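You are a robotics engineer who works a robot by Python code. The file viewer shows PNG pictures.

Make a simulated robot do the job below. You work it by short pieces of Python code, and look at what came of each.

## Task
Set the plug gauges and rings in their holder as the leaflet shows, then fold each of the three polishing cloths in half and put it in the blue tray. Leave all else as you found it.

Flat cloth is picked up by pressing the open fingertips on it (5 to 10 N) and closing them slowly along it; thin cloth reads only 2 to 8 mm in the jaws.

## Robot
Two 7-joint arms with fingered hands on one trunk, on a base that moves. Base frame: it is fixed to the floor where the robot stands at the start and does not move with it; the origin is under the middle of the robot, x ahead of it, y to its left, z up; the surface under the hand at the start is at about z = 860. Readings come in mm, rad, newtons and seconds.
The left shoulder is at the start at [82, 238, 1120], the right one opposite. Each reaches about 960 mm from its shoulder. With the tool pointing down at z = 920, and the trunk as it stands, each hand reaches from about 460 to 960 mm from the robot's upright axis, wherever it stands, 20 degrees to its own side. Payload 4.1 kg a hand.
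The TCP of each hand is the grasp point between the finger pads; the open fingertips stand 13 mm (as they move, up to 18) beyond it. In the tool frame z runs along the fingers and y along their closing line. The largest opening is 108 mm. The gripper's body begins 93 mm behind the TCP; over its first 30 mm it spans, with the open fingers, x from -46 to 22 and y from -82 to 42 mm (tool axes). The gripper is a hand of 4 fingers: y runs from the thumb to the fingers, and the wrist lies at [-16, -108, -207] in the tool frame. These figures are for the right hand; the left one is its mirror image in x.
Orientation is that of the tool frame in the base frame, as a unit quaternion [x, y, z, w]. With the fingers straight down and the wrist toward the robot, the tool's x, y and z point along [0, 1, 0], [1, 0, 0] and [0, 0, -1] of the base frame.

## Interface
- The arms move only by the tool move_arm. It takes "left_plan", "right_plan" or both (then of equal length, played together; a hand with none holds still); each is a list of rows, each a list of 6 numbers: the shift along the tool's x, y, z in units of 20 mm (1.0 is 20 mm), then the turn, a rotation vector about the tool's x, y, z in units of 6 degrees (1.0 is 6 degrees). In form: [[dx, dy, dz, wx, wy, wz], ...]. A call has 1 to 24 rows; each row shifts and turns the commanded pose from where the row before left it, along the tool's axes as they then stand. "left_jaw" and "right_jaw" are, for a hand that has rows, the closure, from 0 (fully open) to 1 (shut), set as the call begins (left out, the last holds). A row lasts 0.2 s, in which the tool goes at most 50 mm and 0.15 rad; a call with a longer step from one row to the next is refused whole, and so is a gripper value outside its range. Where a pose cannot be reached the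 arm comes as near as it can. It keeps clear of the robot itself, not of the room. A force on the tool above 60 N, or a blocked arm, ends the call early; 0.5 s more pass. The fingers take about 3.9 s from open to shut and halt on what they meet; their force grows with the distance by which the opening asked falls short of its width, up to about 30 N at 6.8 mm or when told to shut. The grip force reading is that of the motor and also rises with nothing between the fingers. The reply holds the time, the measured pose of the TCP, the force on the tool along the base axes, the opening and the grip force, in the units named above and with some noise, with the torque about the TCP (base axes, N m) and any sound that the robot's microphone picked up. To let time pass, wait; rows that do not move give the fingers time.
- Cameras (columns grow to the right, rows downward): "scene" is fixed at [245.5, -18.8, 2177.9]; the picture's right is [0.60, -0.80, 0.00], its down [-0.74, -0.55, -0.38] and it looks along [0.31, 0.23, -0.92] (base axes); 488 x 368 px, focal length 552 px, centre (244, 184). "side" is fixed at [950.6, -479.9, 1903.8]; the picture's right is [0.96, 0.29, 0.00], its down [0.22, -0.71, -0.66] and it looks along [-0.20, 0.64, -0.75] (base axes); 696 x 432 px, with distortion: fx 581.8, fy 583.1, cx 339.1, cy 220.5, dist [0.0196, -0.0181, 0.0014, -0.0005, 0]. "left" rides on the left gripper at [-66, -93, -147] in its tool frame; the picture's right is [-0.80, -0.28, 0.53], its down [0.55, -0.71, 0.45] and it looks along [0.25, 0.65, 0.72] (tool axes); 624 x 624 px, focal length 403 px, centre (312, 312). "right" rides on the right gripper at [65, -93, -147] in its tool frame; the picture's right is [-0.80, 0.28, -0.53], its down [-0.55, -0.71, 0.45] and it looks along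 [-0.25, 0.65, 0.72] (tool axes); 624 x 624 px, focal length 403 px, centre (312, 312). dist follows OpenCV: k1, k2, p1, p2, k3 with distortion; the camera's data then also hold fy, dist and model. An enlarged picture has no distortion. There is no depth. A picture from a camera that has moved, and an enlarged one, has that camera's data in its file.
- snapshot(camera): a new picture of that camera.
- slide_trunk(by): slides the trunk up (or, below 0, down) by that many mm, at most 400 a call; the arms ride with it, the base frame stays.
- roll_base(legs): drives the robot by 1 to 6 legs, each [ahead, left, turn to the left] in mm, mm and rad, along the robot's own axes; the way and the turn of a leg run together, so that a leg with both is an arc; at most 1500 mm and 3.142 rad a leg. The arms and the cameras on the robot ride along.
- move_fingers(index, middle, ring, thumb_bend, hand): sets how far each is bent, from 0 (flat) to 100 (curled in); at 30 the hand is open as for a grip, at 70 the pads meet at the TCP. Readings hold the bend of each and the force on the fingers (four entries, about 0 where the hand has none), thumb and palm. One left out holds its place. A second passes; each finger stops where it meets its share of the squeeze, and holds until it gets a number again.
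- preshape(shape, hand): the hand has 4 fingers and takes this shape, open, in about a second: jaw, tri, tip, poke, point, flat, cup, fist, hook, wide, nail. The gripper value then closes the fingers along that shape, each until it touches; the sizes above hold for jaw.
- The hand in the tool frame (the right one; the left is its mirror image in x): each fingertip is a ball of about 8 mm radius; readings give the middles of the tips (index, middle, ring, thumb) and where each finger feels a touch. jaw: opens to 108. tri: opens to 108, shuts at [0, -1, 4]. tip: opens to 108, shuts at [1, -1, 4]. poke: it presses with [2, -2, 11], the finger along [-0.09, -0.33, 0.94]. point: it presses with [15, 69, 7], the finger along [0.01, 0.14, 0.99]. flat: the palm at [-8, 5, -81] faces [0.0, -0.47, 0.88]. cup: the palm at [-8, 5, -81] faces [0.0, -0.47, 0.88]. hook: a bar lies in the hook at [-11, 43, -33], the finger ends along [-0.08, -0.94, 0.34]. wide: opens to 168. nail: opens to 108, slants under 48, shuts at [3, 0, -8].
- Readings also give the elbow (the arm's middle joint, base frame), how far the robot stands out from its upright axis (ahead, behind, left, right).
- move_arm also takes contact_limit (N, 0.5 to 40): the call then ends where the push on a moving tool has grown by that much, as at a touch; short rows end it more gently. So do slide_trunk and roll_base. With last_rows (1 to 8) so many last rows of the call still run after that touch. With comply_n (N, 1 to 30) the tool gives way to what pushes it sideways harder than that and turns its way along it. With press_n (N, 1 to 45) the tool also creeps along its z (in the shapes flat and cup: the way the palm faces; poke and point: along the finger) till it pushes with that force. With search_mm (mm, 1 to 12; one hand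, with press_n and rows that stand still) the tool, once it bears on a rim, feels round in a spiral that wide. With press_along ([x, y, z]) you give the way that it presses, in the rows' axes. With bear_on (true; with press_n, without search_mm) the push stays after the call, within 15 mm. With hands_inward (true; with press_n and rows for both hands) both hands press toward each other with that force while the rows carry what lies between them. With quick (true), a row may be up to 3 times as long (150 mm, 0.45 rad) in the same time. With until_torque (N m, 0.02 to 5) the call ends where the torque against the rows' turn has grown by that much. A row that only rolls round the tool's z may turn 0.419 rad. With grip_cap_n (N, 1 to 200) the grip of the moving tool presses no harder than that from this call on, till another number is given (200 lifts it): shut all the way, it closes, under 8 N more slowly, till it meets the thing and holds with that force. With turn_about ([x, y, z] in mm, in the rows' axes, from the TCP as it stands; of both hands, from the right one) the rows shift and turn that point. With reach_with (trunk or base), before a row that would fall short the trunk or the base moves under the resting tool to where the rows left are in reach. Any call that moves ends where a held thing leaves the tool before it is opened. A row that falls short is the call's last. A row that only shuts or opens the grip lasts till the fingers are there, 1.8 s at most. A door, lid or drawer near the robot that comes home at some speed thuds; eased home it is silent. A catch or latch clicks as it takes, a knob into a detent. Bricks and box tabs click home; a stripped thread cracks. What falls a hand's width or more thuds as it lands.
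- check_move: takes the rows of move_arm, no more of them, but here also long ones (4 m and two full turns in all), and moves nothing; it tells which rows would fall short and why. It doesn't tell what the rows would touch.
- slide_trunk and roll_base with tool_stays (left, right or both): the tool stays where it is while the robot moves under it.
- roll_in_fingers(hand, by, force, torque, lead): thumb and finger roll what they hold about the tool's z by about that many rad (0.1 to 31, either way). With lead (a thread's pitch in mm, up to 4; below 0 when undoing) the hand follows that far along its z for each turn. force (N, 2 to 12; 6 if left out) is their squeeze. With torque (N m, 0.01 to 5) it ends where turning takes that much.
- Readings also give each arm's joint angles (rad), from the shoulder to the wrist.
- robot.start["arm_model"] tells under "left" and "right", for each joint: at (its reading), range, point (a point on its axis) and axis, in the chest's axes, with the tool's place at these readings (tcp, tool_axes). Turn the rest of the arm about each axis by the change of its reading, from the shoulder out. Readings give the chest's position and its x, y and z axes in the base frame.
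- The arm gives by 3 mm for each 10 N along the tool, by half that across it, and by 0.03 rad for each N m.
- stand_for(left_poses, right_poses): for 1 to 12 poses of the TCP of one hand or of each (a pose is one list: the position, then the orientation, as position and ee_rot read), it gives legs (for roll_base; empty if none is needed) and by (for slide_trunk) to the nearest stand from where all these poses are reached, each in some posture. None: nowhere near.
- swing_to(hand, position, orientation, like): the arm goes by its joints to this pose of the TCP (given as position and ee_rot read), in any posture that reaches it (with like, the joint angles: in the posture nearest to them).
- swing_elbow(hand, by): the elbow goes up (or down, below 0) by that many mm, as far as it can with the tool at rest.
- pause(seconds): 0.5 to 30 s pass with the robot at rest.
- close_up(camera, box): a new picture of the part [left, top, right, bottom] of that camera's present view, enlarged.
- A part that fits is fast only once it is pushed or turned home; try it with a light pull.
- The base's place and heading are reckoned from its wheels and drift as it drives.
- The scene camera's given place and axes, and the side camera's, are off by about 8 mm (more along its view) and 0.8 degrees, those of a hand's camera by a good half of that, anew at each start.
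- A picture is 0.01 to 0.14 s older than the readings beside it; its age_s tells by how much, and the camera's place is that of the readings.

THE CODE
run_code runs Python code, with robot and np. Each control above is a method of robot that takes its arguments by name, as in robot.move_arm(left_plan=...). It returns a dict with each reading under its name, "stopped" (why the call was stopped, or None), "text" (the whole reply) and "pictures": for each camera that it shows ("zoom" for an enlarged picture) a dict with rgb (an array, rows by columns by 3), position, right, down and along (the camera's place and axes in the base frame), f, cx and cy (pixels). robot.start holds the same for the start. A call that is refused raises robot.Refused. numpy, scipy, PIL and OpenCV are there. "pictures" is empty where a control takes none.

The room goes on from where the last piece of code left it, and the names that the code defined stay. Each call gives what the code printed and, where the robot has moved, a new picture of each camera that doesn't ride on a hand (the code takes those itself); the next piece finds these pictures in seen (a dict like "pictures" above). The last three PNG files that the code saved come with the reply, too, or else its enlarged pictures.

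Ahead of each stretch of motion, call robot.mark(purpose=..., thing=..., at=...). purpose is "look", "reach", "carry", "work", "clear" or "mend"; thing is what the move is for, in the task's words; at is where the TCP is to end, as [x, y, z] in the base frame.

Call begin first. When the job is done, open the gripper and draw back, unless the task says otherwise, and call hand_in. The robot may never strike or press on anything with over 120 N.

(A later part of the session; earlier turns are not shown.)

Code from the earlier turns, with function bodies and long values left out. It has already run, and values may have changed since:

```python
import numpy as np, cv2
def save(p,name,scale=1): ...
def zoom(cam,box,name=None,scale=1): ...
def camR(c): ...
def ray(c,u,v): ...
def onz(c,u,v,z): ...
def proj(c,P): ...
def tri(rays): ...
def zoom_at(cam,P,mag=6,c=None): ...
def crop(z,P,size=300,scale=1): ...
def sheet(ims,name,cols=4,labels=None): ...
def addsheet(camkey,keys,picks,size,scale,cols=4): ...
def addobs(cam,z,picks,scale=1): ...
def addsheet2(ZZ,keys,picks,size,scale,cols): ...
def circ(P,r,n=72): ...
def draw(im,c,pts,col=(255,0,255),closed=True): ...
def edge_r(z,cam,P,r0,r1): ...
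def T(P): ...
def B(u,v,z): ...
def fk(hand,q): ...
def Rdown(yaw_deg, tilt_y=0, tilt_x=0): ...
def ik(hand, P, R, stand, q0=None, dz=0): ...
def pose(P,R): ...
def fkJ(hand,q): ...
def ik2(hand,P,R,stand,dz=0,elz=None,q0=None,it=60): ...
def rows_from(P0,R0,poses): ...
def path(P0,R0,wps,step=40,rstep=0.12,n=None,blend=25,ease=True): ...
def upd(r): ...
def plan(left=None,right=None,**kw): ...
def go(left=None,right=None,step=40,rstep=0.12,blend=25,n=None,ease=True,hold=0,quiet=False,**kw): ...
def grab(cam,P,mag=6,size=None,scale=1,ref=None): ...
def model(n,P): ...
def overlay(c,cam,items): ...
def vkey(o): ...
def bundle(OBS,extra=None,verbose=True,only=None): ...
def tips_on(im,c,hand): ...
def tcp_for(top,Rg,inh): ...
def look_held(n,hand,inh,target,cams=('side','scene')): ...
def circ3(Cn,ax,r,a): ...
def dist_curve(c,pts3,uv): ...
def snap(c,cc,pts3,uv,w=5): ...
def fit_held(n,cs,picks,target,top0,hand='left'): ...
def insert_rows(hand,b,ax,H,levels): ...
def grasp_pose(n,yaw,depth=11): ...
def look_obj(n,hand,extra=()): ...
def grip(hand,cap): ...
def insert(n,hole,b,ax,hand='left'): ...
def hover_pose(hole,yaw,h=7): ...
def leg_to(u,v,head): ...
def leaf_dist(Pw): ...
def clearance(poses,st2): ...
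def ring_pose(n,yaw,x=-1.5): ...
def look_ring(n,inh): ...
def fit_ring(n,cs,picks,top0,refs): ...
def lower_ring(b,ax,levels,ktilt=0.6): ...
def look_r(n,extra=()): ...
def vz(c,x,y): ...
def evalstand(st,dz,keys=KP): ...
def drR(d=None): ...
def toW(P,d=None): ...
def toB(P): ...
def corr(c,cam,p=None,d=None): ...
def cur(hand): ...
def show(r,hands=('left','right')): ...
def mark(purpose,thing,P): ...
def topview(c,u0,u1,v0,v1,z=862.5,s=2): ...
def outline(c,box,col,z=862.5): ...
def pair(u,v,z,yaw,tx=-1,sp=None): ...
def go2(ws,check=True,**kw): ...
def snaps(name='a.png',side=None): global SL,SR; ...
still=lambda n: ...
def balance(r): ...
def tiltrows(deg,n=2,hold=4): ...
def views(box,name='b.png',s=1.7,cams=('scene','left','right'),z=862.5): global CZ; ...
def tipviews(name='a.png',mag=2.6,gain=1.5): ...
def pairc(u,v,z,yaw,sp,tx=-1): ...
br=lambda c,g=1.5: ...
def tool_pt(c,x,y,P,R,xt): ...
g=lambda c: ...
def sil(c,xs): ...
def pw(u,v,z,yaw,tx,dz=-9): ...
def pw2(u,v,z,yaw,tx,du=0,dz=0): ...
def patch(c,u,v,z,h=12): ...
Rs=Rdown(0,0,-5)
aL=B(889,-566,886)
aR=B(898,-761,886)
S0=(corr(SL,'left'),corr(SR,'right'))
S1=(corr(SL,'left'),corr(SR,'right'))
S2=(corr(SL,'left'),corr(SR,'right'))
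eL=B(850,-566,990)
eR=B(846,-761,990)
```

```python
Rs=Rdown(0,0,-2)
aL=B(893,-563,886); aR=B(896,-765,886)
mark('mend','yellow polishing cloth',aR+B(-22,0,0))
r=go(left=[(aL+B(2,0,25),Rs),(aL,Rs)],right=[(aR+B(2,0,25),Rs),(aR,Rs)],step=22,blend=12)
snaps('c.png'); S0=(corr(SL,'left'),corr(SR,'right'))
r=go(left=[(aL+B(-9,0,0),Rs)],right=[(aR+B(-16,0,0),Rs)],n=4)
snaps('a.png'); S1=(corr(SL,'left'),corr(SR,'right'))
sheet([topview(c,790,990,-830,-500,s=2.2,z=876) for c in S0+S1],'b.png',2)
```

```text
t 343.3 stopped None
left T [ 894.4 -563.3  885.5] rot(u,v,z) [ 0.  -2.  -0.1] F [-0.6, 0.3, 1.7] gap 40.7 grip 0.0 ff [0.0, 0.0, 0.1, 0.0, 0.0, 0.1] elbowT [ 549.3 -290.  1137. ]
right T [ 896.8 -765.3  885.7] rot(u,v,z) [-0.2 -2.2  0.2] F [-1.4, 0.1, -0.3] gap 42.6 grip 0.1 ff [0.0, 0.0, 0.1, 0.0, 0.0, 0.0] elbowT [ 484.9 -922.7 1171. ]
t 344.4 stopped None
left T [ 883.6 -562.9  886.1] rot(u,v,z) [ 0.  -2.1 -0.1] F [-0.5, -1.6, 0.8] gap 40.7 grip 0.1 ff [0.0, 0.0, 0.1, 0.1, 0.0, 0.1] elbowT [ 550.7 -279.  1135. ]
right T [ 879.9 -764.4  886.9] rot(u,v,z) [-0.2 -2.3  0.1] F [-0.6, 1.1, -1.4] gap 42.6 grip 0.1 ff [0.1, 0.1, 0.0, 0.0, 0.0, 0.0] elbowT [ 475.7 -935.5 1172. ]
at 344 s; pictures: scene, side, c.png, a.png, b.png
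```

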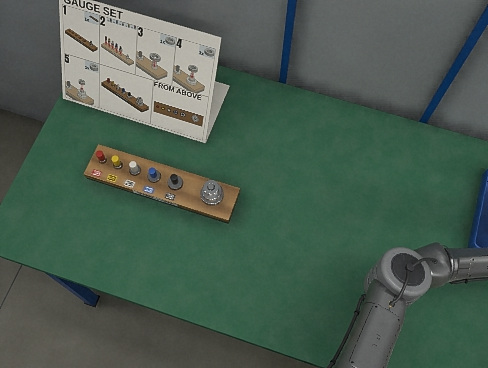

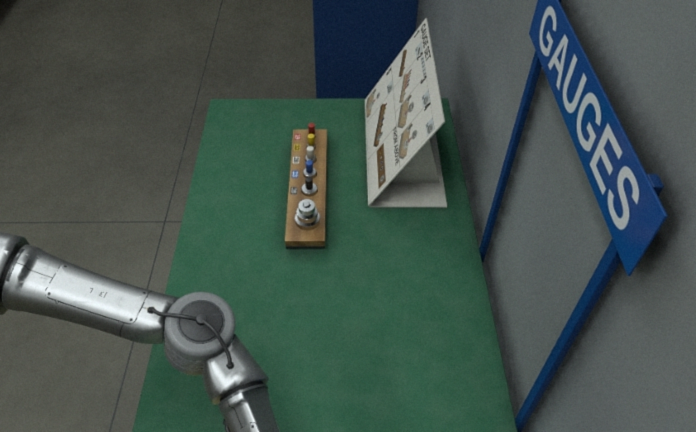

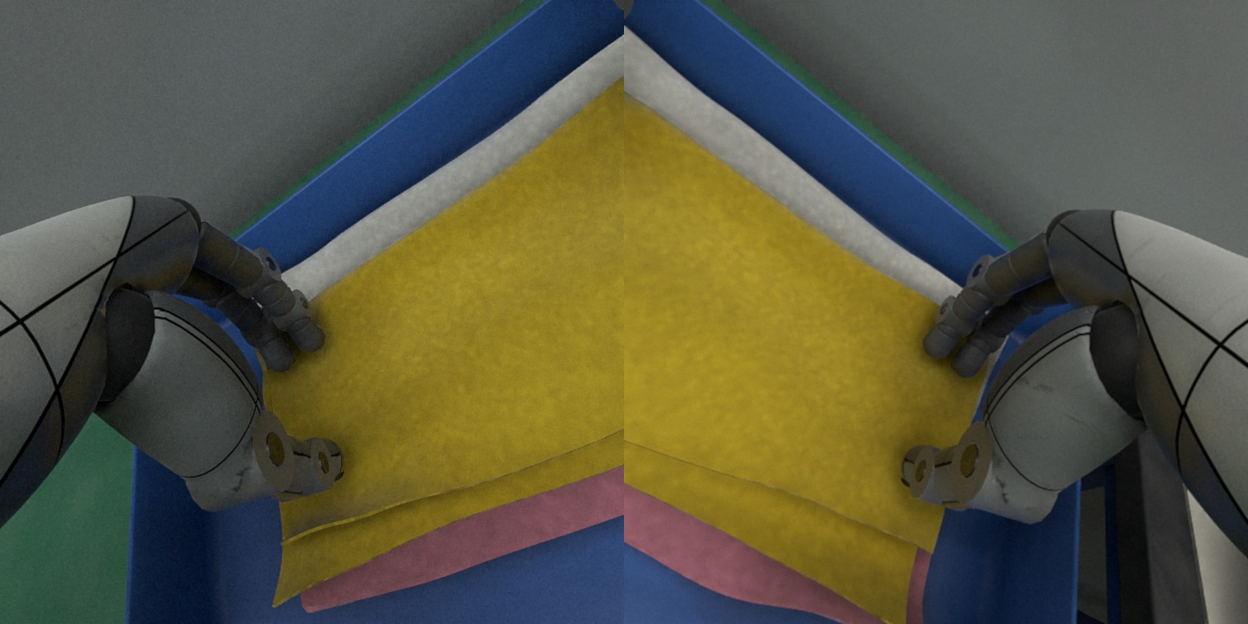

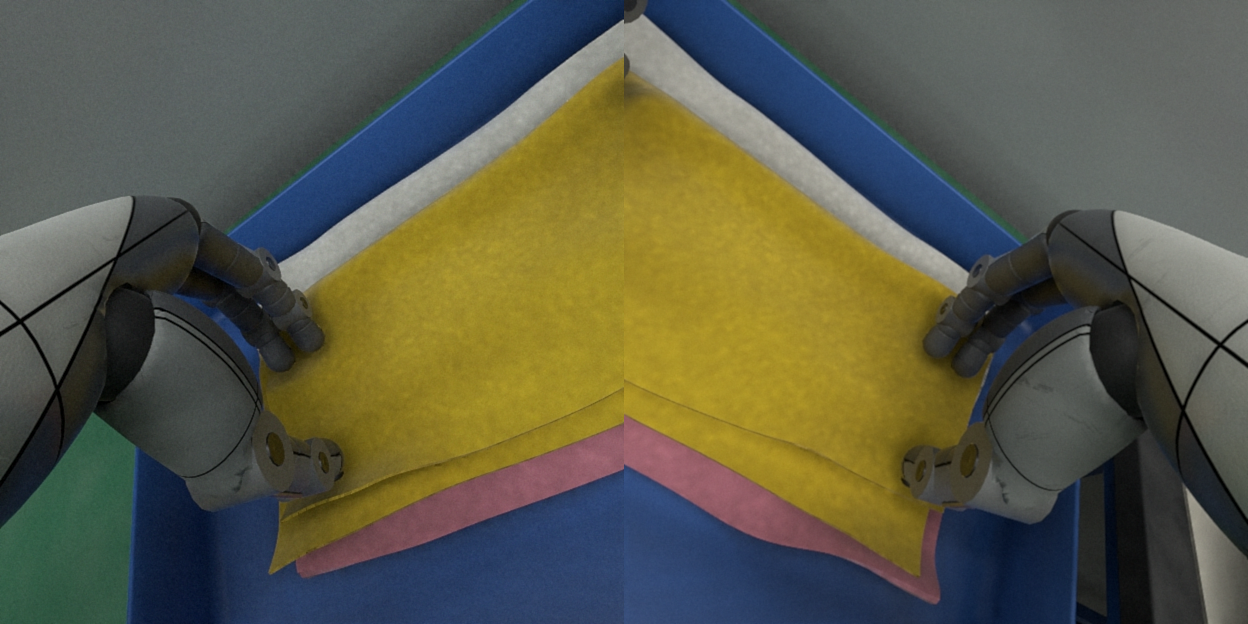

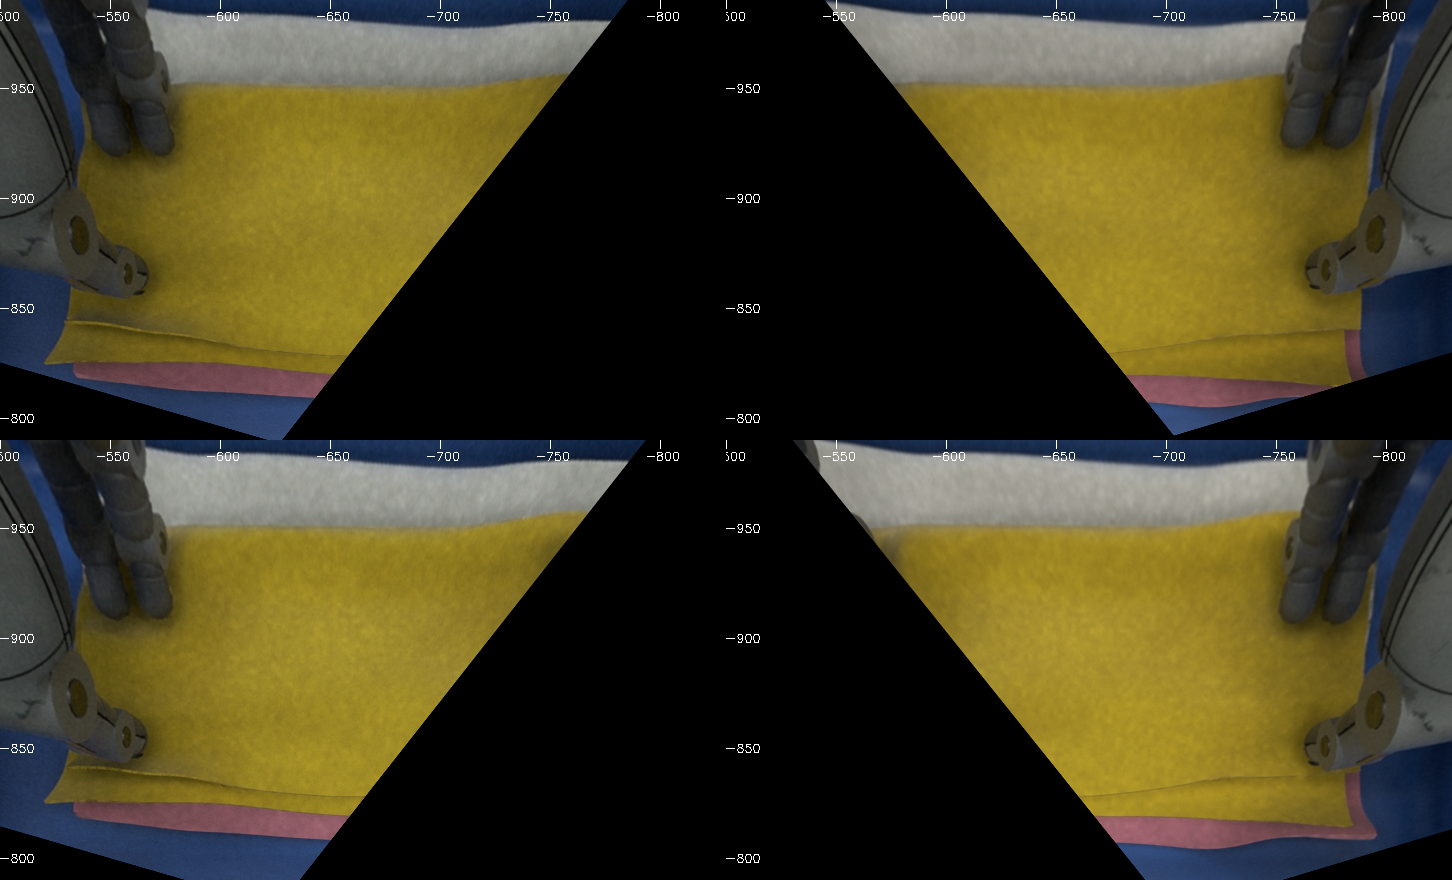

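```python
r=go(left=[(aL+B(-9,0,-2),Rs),(aL+B(-16,0,-2),Rs)],right=[(aR+B(-16,0,-2.5),Rs),(aR+B(-29,0,-2.5),Rs)],n=5,blend=0.5,ease=False)
snaps('a.png'); S2=(corr(SL,'left'),corr(SR,'right'))
sheet([topview(c,790,990,-830,-500,s=2.2,z=876) for c in S1+S2],'b.png',2)
```

```text
Traceback (most recent call last):
  File "code148", line 1, in <module>
    r=go(left=[(aL+B(-9,0,-2),Rs),(aL+B(-16,0,-2),Rs)],right=[(aR+B(-16,0,-2.5),Rs),(aR+B(-29,0,-2.5),Rs)],n=5,blend=0.5,ease=False)
  File "code14", line 55, in go
    p=plan(left,right,step=step,rstep=rstep,blend=blend,n=n,ease=ease)
  File "code14", line 53, in plan
    return {h+'_plan':rows_from(*cur(h),path(*cur(h),x,n=n,**kw)) for h,x in w.items()}
                                        ~~~~^^^^^^^^^^^^^^^^^^^^
  File "code14", line 29, in path
    h=min(blend,i,N-1-i); S[i]=D[i-h:i+h+1].mean(0)
                               ~^^^^^^^^^^^
TypeError: slice indices must be integers or None or have an __index__ method
at 344 s; pictures: none, as the robot has not moved
```

```python
def lin(h,pts):
    P,R=cur(h); rows=[]
    for Q in pts:
        rows.append(list((R.T@(Q-P))/20)+[0,0,0]); P=Q
    return rows
lp=lin('left',[aL+B(-9,0,-2)]+[aL+B(-9-7*k/4,0,-2) for k in range(1,5)])
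rp=lin('right',[aR+B(-16,0,-2)]+[aR+B(-16-13*k/4,0,-2) for k in range(1,5)])
r=upd(robot.move_arm(left_plan=[[float(x) for x in q] for q in lp],right_plan=[[float(x) for x in q] for q in rp])); show(r)
snaps('a.png'); S2=(corr(SL,'left'),corr(SR,'right'))
sheet([topview(c,790,990,-830,-500,s=2.2,z=876) for c in S1+S2],'b.png',2)
```

```text
t 345.8 stopped None
left T [ 876.8 -563.3  884.2] rot(u,v,z) [ 0.  -2.1 -0.1] F [-0.1, -0.5, 1.8] gap 40.9 grip 0.0 ff [0.1, 0.0, 0.0, 0.0, 0.0, 0.0] elbowT [ 550.9 -274.9 1132. ]
right T [ 867.1 -765.3  883.7] rot(u,v,z) [-0.2 -2.3  0.1] F [-1.4, 2.6, -0.9] gap 43.0 grip 0.0 ff [0.0, 0.1, 0.0, 0.0, 0.0, 0.0] elbowT [ 467.9 -943.5 1172. ]
at 346 s; pictures: scene, side, a.png, b.png
```

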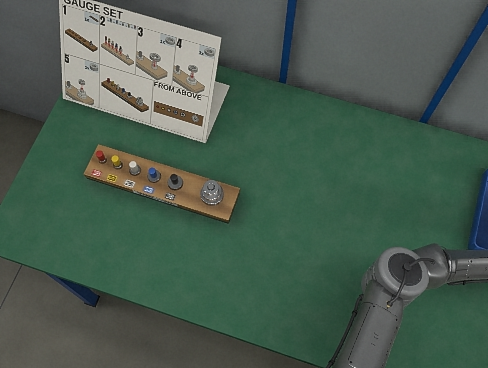

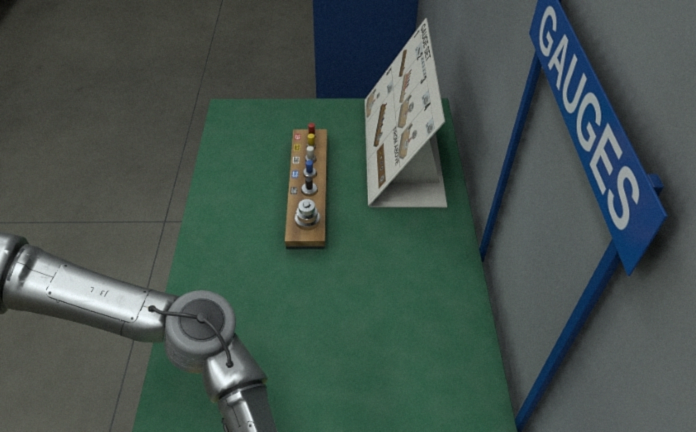

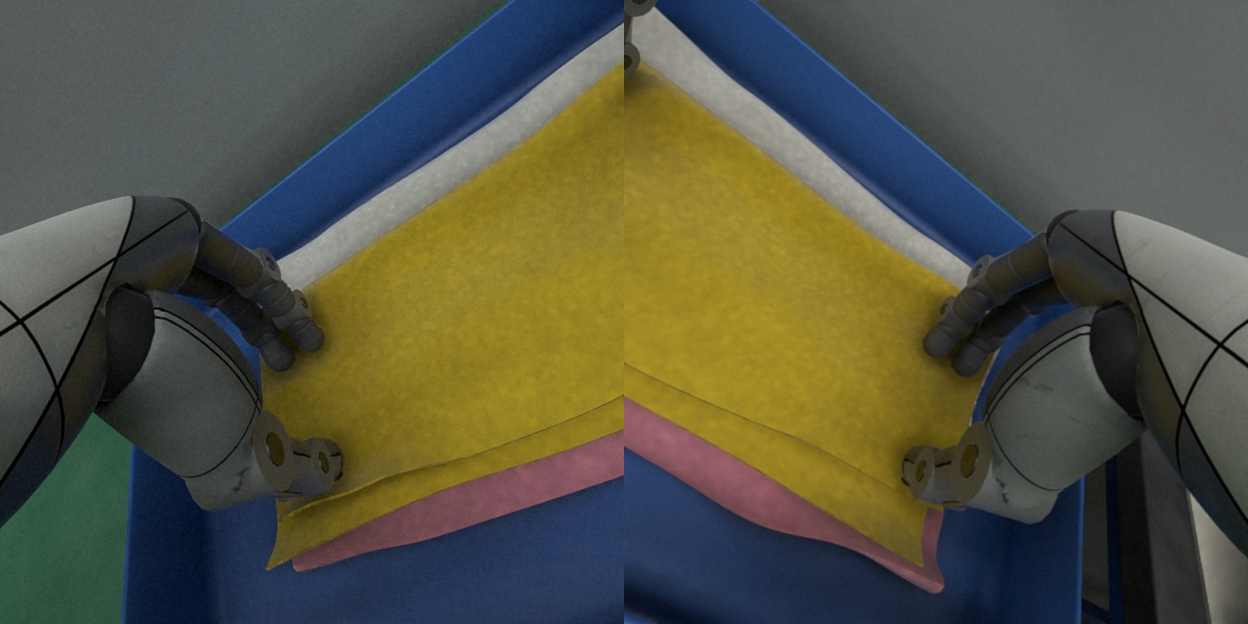

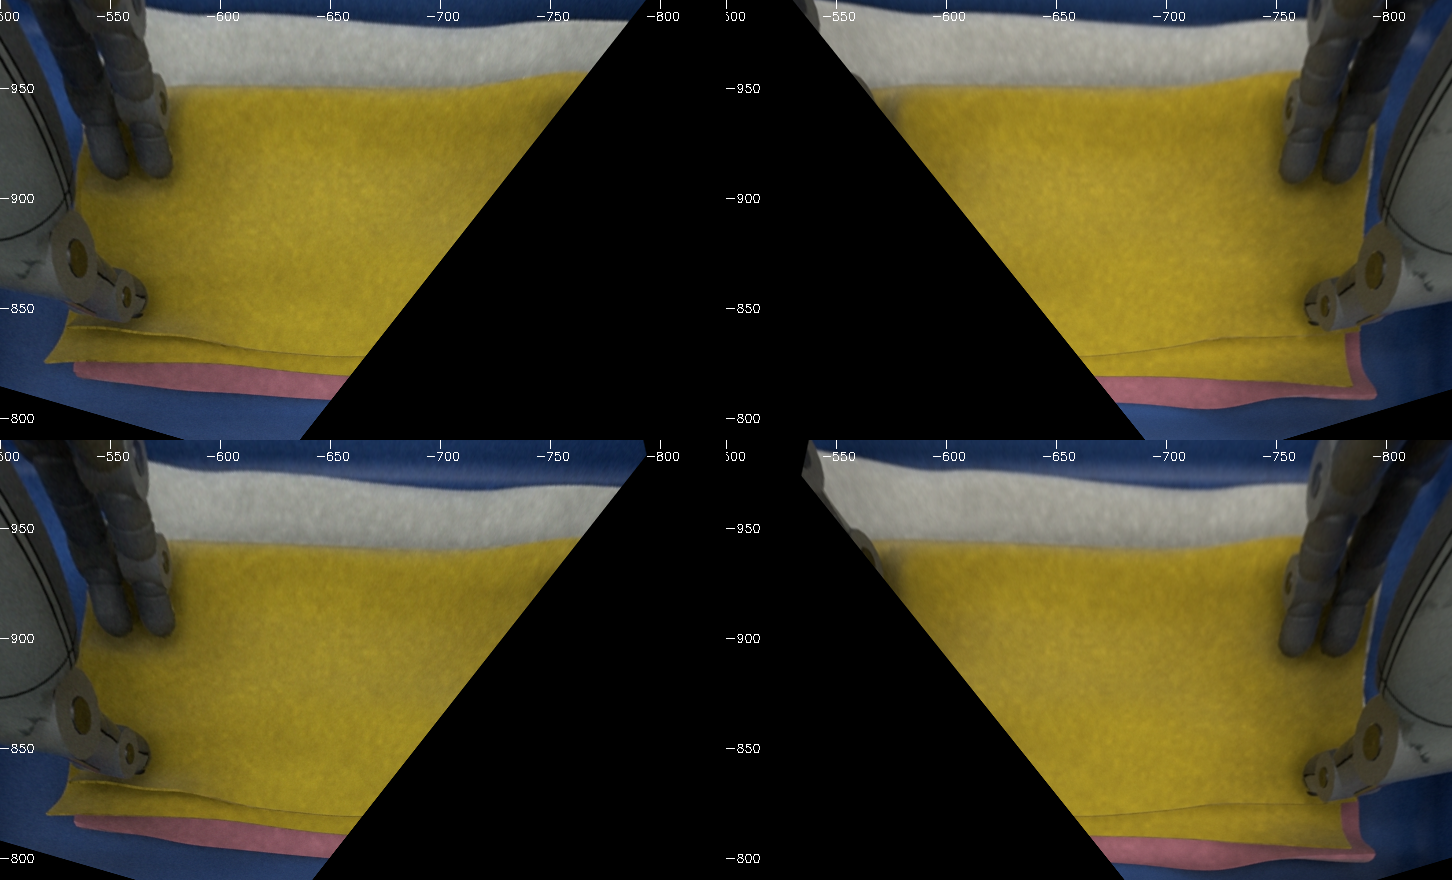

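```python
PL,_=cur('left'); PR,_=cur('right')
eL=B(690,-550,1070); eR=B(690,-775,1070)
mark('clear','polishing cloths in the blue tray',eL)
mL=B(835,-562,995); mR=B(830,-766,995)
r=go(left=[(PL+[0,0,32],Rs),(mL,Rs)],right=[(PR+[0,0,32],Rs),(mR,Rs)],step=22,blend=10,left_jaw=0.5,right_jaw=0.5)
snaps('a.png'); views((760,1000,-840,-490),'b.png',s=2.5,cams=('left','right'),z=876)
ims=[]
for h,P in(('left',B(875,-545,872)),('right',B(875,-790,872))):
    c=grab(h,P,mag=2.2); ims.append(np.clip(np.asarray(c['rgb']).astype(float)*1.6,0,255).astype(np.uint8))
sheet(ims,'c.png',2)
```

```text
t 348.0 stopped None
left T [ 834.6 -561.8  994.8] rot(u,v,z) [ 0.  -2.1 -0.1] F [0.1, -1.2, -0.9] gap 52.7 grip 0.1 ff [0.0, 0.0, 0.0, 0.0, 0.0, 0.0] elbowT [ 566.9 -233.8 1191. ]
right T [ 830.6 -766.4  995.1] rot(u,v,z) [ 0.2 -1.8 -0.1] F [-3.1, 1.6, 0.3] gap 53.1 grip 0.0 ff [0.1, 0.0, 0.0, 0.0, 0.0, 0.0] elbowT [ 442.6 -977.5 1233. ]
at 348 s; pictures: scene, side, a.png, b.png, c.png
```

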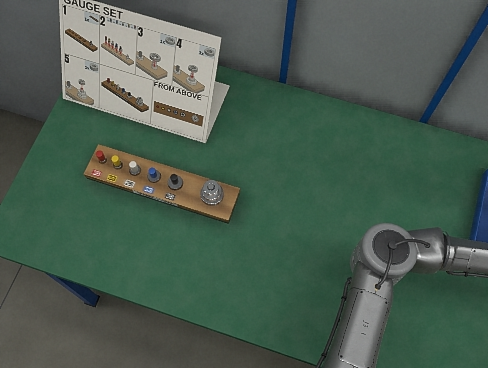

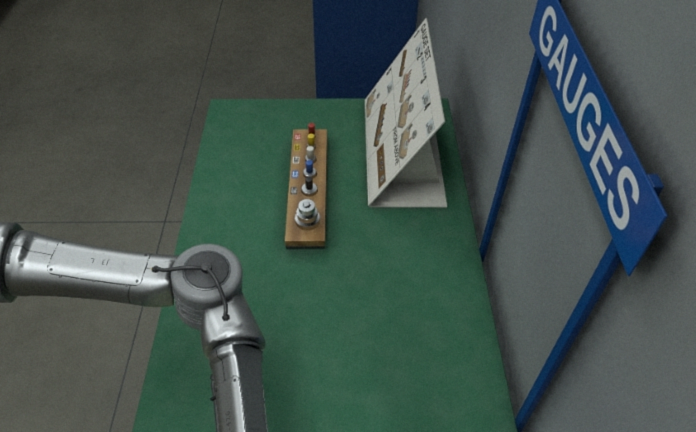

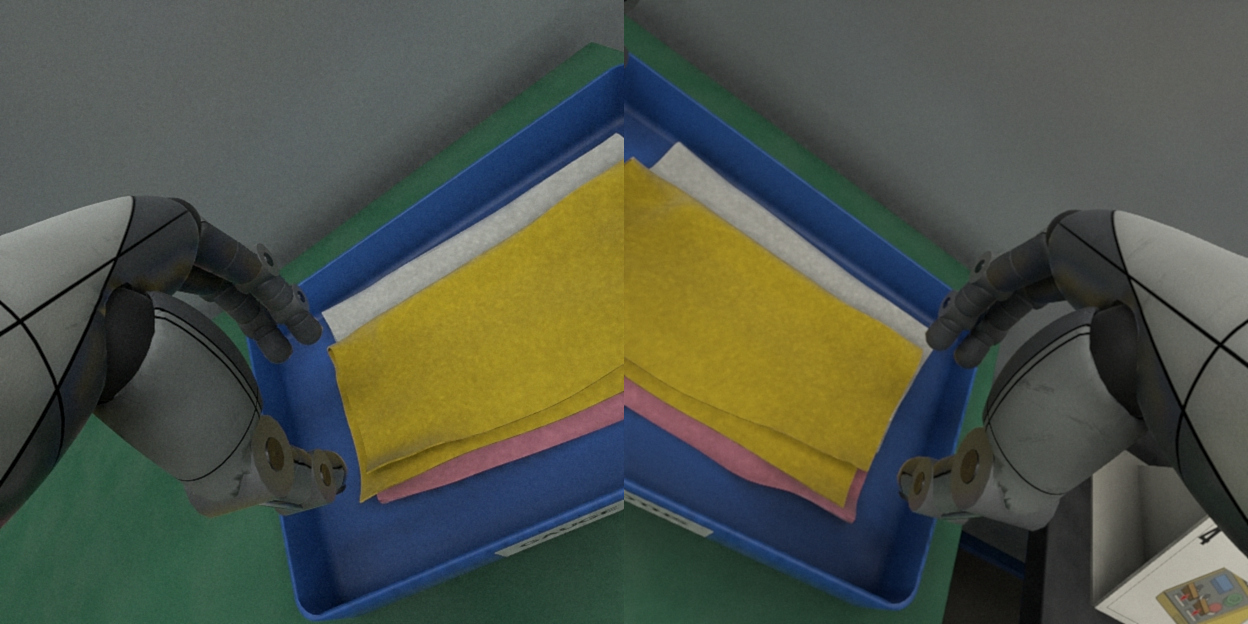

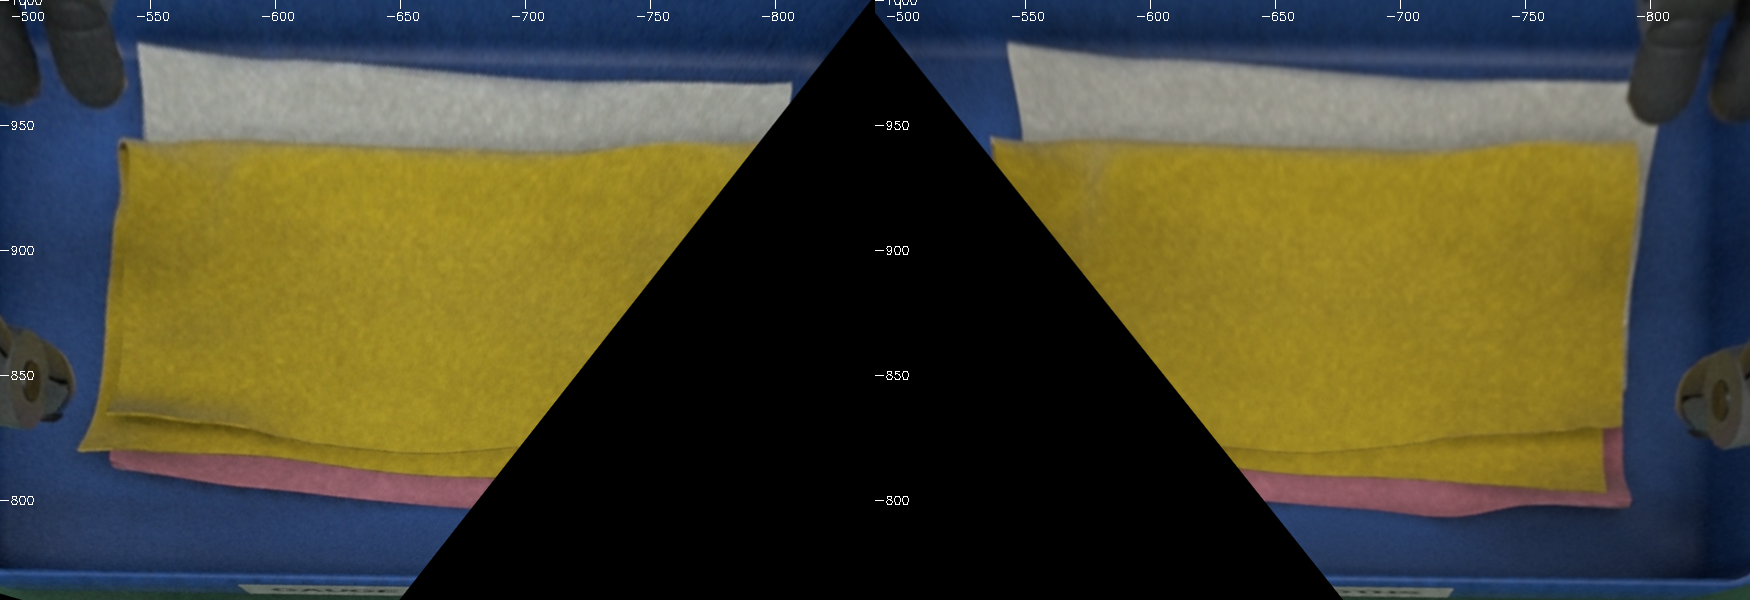

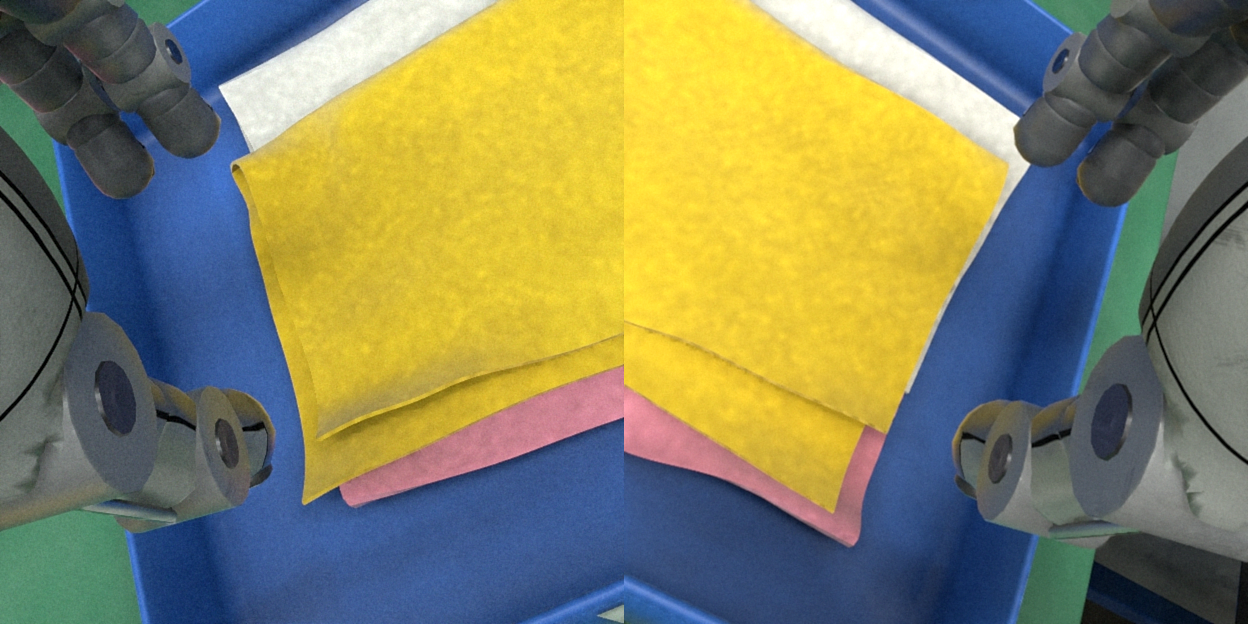

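```python
Rz=Rdown(0,0,0)
r=go(left=[(eL,Rz)],right=[(eR,Rz)],step=20,hold=2,left_jaw=0.0,right_jaw=0.0)
snaps('a.png')
c1=grab('scene',B(688,295,900),mag=3.2); c2=grab('scene',B(900,400,980),mag=2.8)
sheet([np.clip(np.asarray(c['rgb']).astype(float)*1.3,0,255).astype(np.uint8) for c in (c1,c2)],'b.png',2)
c3=grab('side',B(688,280,900),mag=3.2); sheet([np.clip(np.asarray(c3['rgb']).astype(float)*1.4,0,255).astype(np.uint8)],'c.png',1)
```

```text
t 350.5 stopped None
left T [ 689.9 -550.1 1070.3] rot(u,v,z) [0.1 0.1 0.5] F [0.7, -0.5, 1.0] gap 104.9 grip 0.2 ff [0.0, 0.0, 0.0, 0.1, 0.1, 0.0] elbowT [ 568.4 -195.5 1220. ]
right T [ 689.2 -775.  1069.9] rot(u,v,z) [-0.1 -0.2 -0.3] F [-0.7, 0.0, -1.3] gap 105.8 grip 0.0 ff [0.0, 0.1, 0.0, 0.0, 0.0, 0.0] elbowT [  351.7 -1034.   1295. ]
at 350 s; pictures: scene, side, a.png, b.png, c.png
```

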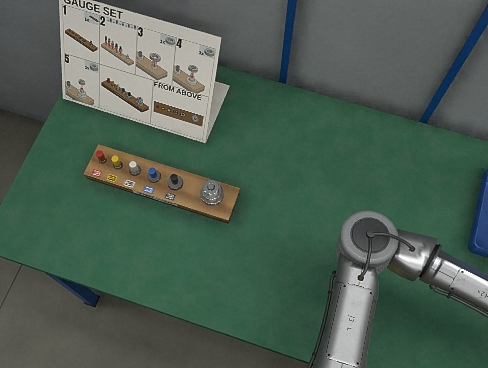

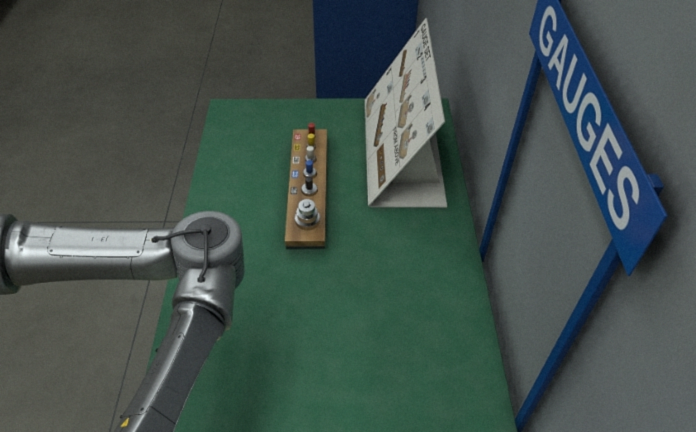

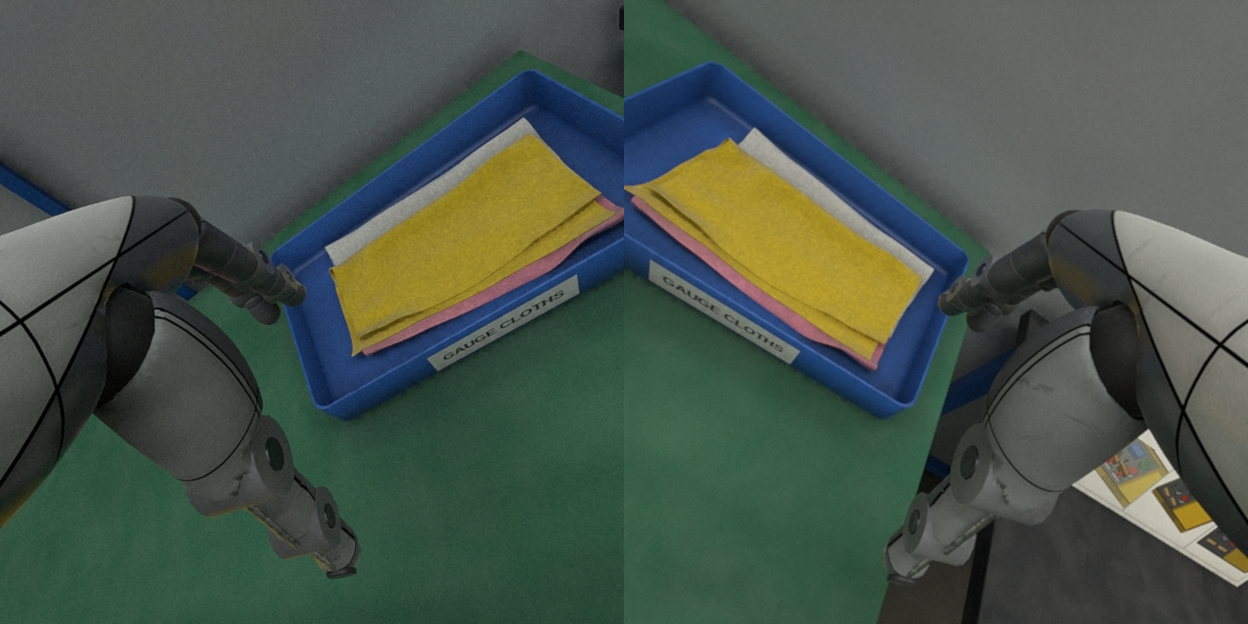

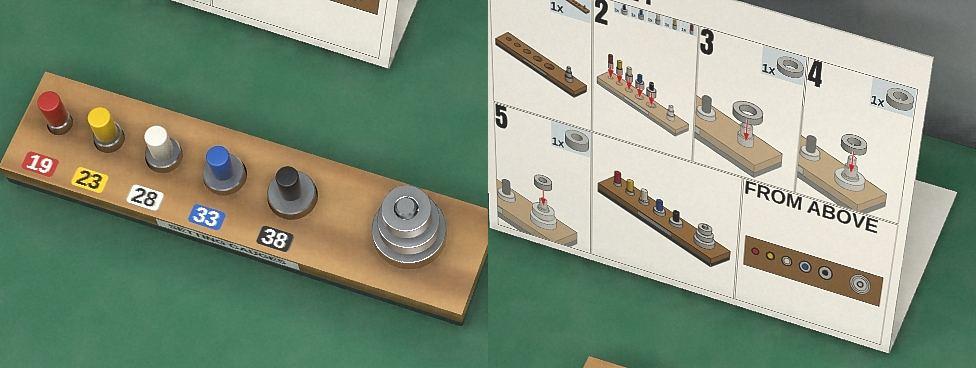

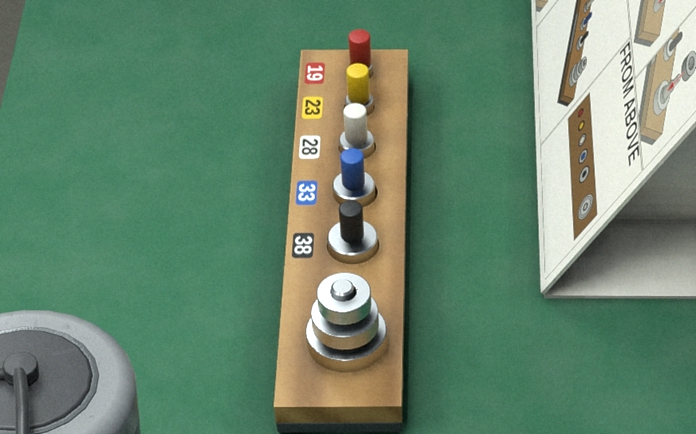

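Request:
hand_in()

```text
Handed in.
```

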